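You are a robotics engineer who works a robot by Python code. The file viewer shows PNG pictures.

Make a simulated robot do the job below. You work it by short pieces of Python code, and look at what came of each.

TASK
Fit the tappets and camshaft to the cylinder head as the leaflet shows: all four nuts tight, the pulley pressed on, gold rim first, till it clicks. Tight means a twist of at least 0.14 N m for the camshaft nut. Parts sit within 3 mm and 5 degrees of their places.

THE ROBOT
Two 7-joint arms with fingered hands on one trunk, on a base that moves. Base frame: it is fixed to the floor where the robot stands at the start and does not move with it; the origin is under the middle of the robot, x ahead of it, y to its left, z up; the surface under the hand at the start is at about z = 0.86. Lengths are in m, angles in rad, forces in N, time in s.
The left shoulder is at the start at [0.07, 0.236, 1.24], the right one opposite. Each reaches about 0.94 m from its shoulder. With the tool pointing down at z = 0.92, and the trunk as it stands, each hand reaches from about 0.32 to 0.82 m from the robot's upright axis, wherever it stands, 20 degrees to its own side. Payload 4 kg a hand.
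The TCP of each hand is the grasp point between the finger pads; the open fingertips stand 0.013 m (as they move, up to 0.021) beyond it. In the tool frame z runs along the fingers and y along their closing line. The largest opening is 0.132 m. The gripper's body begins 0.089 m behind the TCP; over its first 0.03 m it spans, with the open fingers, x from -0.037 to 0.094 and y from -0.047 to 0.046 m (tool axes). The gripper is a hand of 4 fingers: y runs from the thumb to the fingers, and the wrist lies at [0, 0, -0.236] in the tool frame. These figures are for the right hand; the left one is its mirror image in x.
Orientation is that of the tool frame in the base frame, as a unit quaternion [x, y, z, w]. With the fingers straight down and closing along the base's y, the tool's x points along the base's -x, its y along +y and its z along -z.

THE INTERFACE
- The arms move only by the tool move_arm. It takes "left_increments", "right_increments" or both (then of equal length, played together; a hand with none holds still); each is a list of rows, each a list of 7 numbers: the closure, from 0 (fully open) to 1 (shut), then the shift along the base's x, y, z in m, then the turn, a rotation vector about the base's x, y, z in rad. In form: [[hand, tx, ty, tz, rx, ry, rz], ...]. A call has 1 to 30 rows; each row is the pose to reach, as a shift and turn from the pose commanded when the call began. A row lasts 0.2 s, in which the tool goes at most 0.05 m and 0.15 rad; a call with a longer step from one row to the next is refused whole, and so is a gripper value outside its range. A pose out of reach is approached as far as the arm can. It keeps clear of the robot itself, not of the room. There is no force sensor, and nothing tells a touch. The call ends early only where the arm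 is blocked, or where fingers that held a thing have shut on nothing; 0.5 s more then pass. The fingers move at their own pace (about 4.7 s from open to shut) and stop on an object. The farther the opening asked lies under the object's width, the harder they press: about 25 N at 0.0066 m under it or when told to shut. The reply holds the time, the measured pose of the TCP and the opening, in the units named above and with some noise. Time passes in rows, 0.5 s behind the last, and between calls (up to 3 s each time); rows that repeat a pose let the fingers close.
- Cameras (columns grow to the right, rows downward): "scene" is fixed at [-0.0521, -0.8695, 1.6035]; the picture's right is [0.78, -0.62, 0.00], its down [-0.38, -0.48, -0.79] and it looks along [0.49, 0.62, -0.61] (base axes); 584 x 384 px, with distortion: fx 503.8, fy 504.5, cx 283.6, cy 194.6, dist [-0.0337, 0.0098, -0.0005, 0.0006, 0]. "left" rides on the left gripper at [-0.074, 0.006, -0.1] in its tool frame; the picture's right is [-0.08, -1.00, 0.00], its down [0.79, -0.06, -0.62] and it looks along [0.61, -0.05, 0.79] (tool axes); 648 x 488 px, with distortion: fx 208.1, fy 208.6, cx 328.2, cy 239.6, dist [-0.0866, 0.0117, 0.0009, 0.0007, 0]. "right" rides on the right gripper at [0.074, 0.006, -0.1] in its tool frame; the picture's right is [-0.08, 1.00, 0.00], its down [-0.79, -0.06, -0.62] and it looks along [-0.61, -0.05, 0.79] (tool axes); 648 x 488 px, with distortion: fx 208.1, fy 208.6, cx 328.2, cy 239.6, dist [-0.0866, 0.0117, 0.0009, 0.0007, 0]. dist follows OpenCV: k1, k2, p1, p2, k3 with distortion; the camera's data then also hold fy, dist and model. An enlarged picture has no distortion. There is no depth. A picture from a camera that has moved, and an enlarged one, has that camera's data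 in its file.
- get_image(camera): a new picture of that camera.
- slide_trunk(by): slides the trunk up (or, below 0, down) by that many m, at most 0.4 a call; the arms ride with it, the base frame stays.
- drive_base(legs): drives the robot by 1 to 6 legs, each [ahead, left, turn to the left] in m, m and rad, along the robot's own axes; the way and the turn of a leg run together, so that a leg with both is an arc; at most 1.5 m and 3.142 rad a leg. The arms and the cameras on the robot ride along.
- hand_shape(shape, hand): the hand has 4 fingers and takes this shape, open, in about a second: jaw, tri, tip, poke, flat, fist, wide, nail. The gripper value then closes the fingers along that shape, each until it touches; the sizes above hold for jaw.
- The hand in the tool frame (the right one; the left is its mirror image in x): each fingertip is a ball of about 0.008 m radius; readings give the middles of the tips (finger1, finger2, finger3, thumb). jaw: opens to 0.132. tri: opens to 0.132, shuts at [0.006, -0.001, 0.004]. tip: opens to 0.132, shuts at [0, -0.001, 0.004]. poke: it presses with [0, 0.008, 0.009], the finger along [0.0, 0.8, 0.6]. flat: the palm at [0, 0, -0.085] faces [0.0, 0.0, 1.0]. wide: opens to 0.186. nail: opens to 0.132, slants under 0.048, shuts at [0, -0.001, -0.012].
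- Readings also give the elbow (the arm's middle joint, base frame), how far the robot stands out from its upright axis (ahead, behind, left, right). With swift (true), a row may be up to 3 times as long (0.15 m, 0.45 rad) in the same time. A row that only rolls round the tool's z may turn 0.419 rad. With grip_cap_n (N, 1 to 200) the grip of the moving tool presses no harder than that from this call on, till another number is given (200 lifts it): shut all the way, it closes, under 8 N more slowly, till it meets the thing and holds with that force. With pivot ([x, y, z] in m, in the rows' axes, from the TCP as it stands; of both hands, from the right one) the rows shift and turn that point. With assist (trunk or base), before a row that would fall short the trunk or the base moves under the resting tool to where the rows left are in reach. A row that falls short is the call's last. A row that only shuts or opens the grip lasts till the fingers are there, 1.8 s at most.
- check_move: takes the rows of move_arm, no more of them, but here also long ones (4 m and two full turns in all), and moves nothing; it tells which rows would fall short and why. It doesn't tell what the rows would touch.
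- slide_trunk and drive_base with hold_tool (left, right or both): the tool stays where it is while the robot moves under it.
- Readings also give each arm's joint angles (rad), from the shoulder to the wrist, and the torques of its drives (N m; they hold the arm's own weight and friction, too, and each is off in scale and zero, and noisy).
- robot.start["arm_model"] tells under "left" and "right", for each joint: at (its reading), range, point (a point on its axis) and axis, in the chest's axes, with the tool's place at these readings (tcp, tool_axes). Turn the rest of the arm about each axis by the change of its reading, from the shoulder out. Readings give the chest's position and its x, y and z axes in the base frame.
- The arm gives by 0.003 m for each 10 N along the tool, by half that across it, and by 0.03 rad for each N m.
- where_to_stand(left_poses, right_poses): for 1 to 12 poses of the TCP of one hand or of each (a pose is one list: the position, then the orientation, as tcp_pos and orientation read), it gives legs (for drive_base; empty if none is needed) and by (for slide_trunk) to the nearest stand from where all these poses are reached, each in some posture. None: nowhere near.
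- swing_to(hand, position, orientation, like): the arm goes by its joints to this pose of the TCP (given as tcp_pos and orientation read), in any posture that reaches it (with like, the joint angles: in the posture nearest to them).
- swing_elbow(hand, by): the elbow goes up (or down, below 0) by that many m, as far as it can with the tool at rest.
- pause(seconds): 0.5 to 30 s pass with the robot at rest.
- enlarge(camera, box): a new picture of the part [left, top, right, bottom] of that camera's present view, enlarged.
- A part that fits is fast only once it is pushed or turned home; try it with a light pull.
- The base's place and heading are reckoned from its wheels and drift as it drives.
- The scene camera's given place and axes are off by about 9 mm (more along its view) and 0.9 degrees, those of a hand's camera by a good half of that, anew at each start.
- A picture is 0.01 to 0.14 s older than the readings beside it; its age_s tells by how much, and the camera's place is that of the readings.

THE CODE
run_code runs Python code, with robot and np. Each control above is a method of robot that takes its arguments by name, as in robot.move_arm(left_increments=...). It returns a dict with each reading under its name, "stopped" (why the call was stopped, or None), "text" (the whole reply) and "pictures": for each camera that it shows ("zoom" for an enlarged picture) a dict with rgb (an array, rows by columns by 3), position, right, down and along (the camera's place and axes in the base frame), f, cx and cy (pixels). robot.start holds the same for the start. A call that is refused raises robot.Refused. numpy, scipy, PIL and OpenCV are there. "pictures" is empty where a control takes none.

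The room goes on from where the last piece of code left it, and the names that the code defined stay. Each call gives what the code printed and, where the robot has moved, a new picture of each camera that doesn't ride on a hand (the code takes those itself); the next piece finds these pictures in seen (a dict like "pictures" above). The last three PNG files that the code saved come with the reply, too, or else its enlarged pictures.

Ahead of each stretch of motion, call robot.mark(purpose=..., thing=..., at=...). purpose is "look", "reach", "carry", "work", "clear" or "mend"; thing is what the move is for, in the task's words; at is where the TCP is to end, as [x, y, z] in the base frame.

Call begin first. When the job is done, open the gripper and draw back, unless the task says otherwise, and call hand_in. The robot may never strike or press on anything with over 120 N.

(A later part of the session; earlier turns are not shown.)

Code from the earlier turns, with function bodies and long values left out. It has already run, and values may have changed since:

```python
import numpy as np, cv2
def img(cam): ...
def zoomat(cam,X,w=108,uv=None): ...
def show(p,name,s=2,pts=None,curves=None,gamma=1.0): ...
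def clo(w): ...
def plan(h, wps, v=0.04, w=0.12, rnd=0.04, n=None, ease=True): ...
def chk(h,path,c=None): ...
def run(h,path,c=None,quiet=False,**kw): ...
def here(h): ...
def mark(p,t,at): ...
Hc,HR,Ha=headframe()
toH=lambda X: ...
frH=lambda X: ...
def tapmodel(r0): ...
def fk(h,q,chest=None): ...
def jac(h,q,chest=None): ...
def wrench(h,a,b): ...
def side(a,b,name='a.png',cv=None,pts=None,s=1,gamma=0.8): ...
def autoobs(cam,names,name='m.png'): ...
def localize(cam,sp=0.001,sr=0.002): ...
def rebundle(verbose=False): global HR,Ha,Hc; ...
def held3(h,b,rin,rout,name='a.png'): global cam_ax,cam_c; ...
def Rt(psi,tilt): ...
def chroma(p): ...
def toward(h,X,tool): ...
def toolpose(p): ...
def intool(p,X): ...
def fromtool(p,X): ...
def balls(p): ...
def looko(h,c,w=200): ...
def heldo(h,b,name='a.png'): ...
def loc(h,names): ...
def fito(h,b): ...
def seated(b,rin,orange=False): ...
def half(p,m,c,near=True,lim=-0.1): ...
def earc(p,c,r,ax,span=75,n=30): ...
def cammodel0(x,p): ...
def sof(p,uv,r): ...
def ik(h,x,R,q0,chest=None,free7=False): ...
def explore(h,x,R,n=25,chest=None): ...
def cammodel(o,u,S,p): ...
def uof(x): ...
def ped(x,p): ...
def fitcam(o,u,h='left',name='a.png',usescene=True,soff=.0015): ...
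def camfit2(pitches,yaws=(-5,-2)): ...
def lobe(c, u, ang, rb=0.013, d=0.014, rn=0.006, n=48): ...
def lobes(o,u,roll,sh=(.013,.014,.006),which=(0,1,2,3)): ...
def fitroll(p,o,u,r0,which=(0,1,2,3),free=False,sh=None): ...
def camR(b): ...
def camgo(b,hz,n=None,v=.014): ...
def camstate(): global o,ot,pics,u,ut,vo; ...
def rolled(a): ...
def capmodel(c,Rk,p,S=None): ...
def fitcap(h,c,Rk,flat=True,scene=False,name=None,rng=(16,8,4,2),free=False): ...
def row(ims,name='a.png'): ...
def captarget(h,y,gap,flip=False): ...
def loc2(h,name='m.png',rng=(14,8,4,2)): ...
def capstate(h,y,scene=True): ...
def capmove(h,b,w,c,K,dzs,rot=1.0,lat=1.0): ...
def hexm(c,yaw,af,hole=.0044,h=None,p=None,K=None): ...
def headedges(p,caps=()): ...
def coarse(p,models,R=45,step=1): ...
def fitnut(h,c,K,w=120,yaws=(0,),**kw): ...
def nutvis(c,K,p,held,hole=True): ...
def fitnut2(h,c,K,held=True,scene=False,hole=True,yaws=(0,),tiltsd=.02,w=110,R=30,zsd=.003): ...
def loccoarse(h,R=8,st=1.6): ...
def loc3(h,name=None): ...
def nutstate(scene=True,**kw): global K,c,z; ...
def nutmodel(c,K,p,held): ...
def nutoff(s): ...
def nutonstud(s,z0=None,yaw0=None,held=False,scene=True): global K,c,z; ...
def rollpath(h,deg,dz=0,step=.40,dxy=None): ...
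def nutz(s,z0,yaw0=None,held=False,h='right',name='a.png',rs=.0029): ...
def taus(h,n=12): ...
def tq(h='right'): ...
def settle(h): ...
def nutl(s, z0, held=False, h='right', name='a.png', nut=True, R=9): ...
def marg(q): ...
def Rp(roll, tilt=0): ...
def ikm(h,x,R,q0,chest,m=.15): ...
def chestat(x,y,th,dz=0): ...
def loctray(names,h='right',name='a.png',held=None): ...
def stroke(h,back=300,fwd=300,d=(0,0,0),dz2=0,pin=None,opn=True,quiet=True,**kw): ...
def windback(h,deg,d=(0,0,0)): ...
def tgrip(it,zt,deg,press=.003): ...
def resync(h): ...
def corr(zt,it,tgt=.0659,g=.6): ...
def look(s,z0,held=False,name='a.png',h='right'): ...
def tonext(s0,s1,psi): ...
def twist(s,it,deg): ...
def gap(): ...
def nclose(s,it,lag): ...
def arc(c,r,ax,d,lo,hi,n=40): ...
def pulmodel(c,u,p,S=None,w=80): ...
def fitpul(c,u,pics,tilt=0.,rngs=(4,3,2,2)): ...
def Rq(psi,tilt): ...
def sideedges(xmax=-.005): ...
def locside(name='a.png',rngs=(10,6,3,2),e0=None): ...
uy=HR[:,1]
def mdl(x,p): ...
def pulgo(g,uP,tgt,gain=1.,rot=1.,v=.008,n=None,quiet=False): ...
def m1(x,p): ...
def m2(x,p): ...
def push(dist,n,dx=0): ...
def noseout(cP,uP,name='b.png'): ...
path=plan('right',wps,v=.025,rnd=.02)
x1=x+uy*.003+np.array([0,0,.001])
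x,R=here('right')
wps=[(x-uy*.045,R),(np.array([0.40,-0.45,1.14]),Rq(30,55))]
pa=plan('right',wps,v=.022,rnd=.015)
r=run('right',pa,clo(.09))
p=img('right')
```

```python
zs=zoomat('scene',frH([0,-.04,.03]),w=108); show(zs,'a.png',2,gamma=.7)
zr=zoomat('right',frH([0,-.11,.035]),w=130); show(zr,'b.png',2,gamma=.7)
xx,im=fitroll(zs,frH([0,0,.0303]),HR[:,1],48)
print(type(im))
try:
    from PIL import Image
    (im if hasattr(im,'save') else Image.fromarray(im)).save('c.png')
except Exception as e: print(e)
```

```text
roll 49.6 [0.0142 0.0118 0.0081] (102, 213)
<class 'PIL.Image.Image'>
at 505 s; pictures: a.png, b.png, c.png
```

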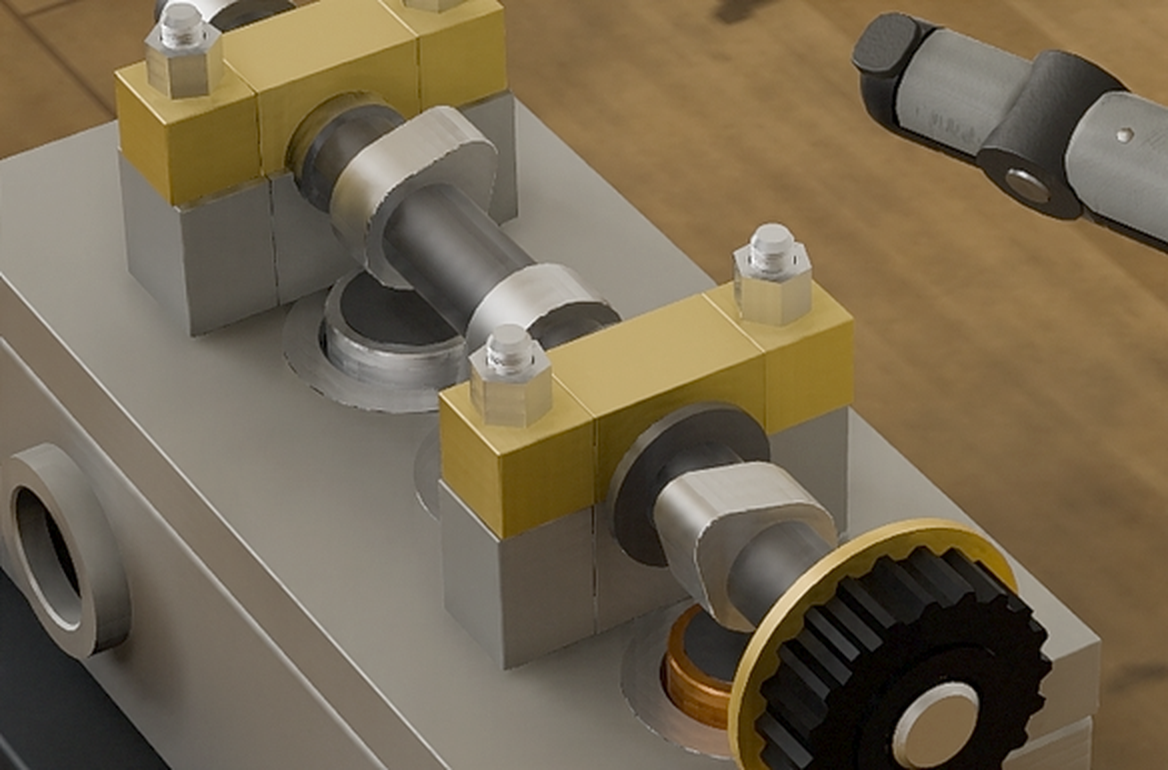

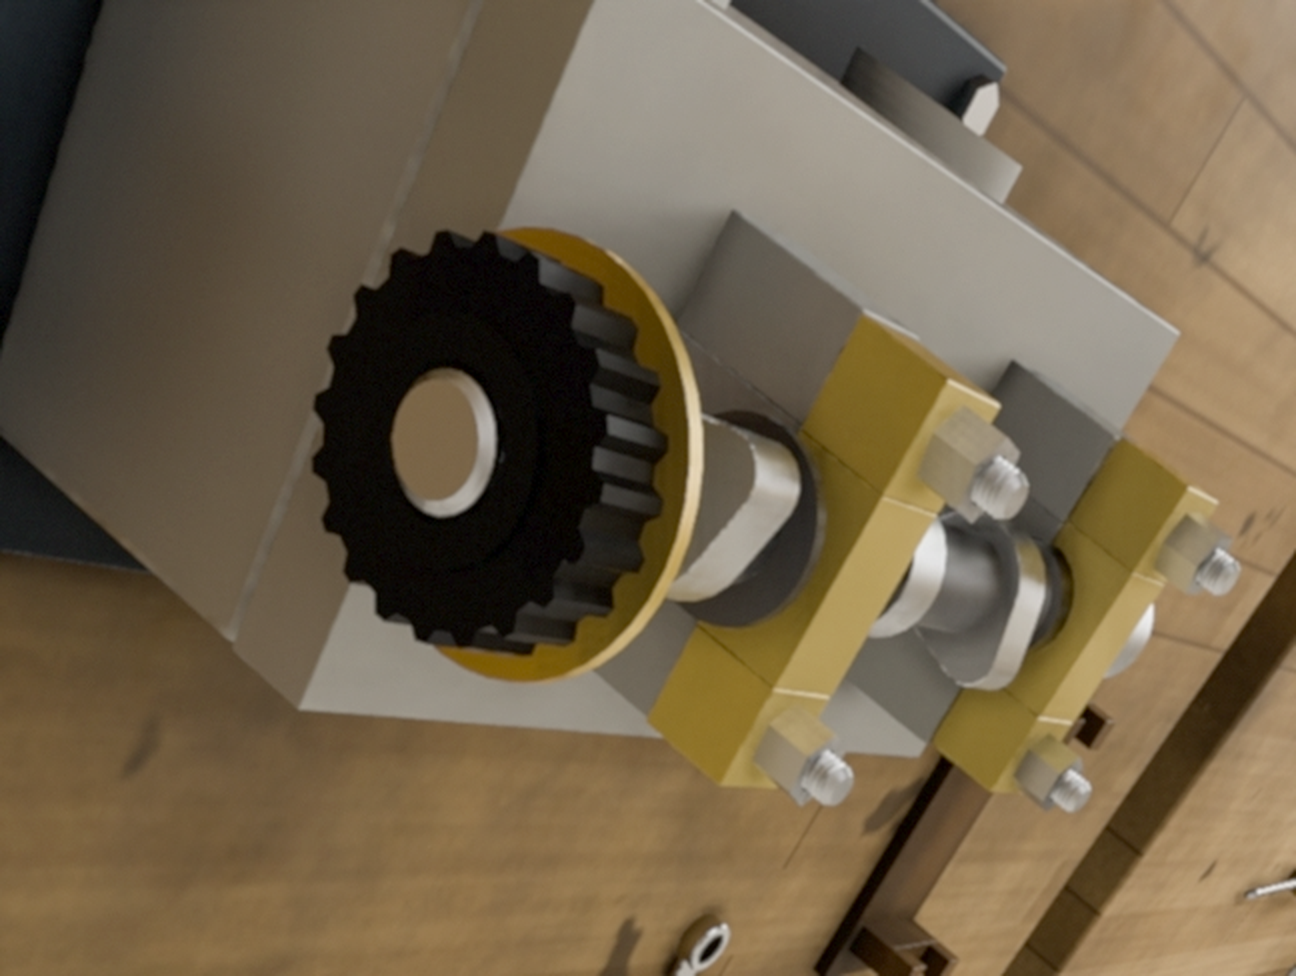

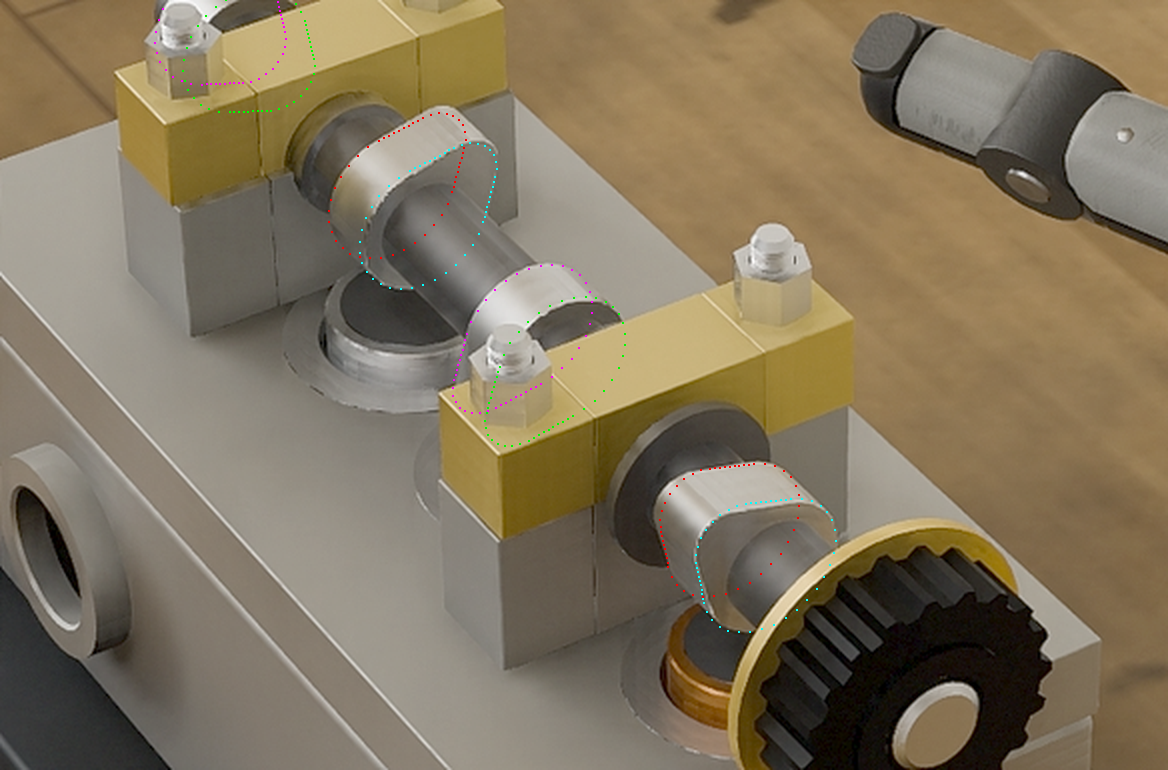

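```python
z1=robot.enlarge(camera='scene',box=[410,225,494,283])['pictures']['zoom']; show(z1,'a.png',2,gamma=.7)
z2=robot.enlarge(camera='right',box=[70,190,230,310])['pictures']['zoom']; show(z2,'b.png',2,gamma=.7)
z3=robot.enlarge(camera='scene',box=[170,130,390,290])['pictures']['zoom']; show(z3,'c.png',2,gamma=.8)
```

```text
at 505 s; pictures: a.png, b.png, c.png
```

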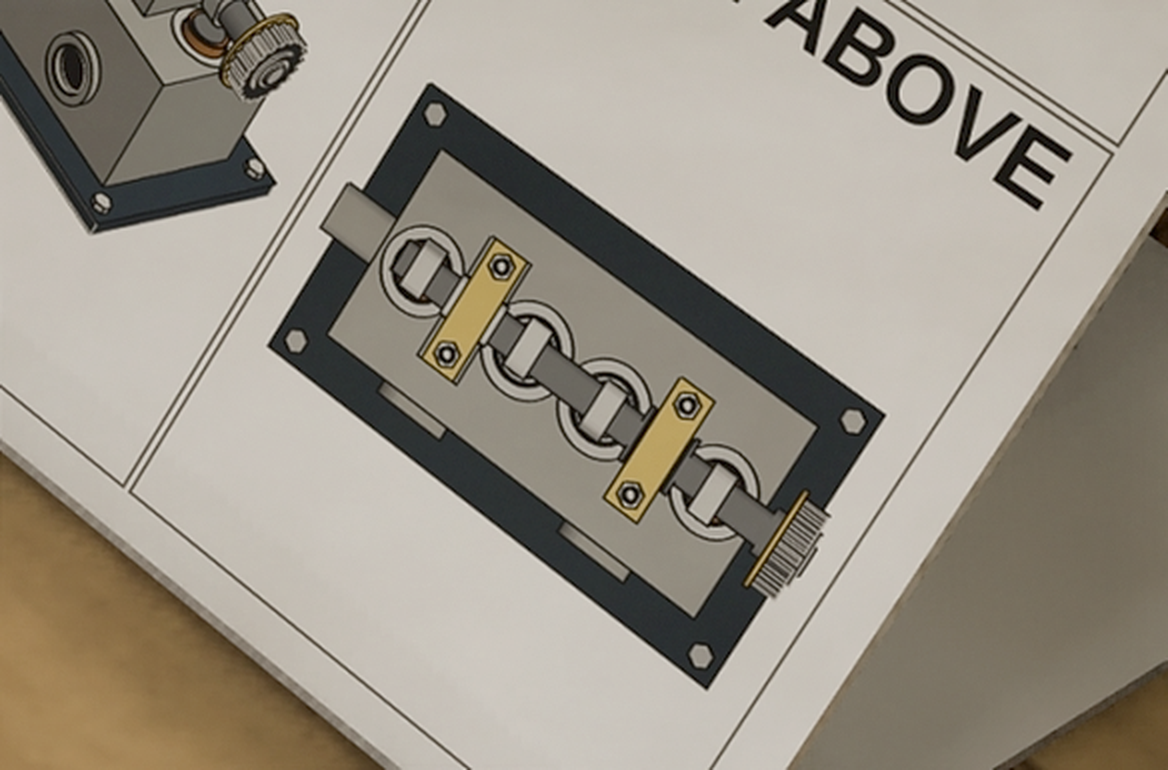

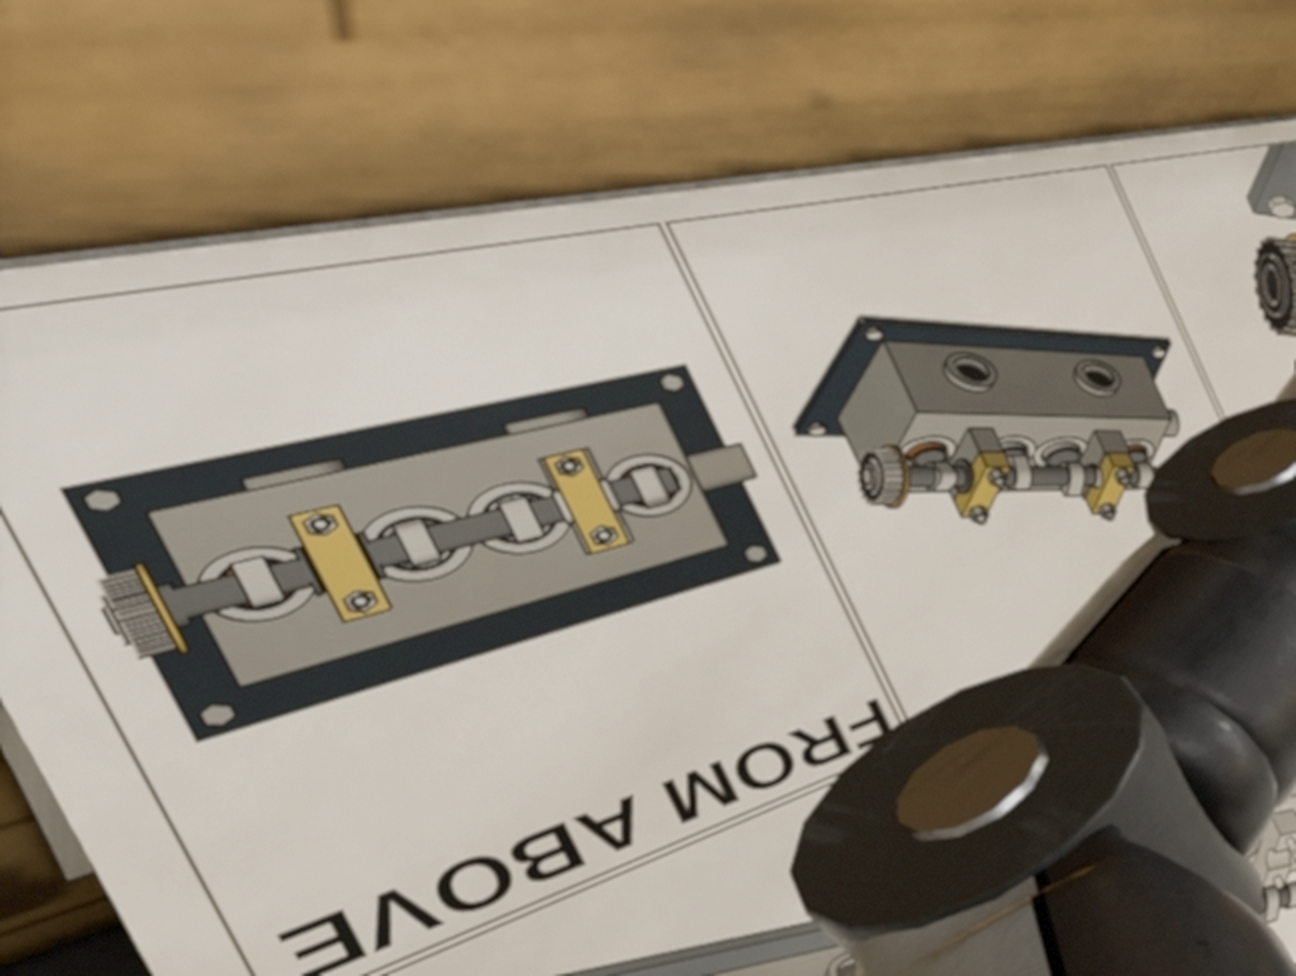

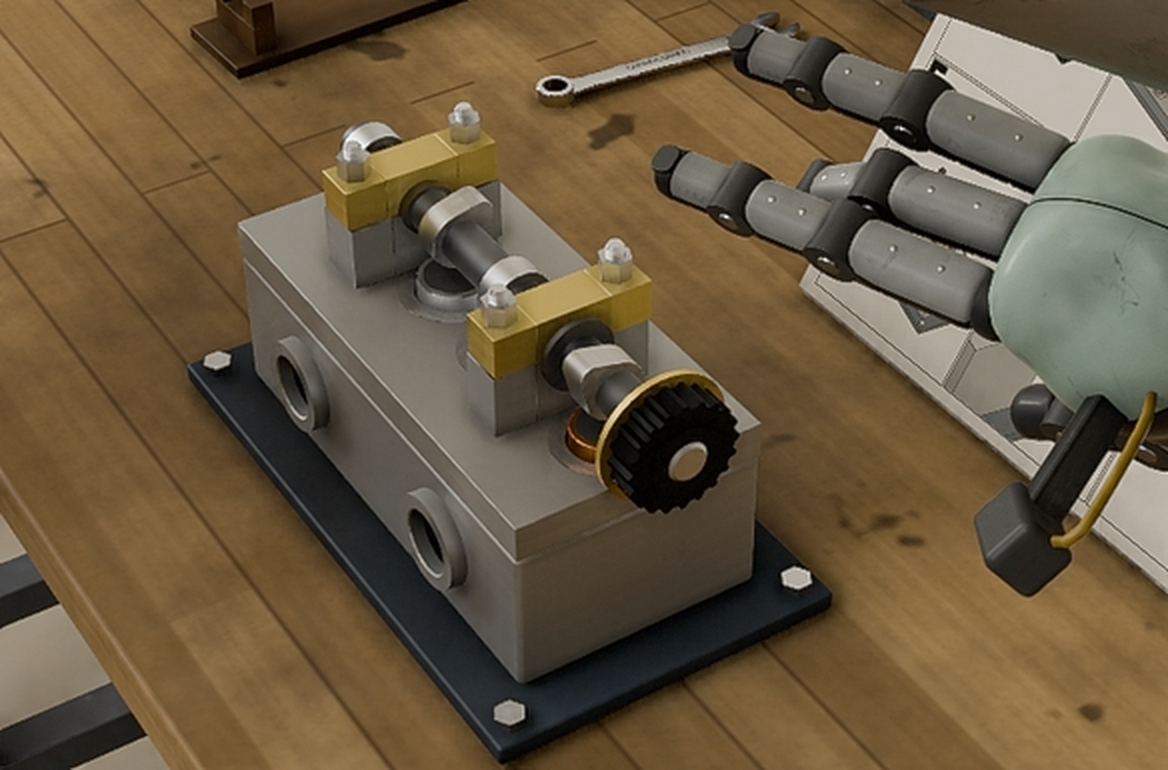

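Request:
hand_in()

```text
Handed in.
```

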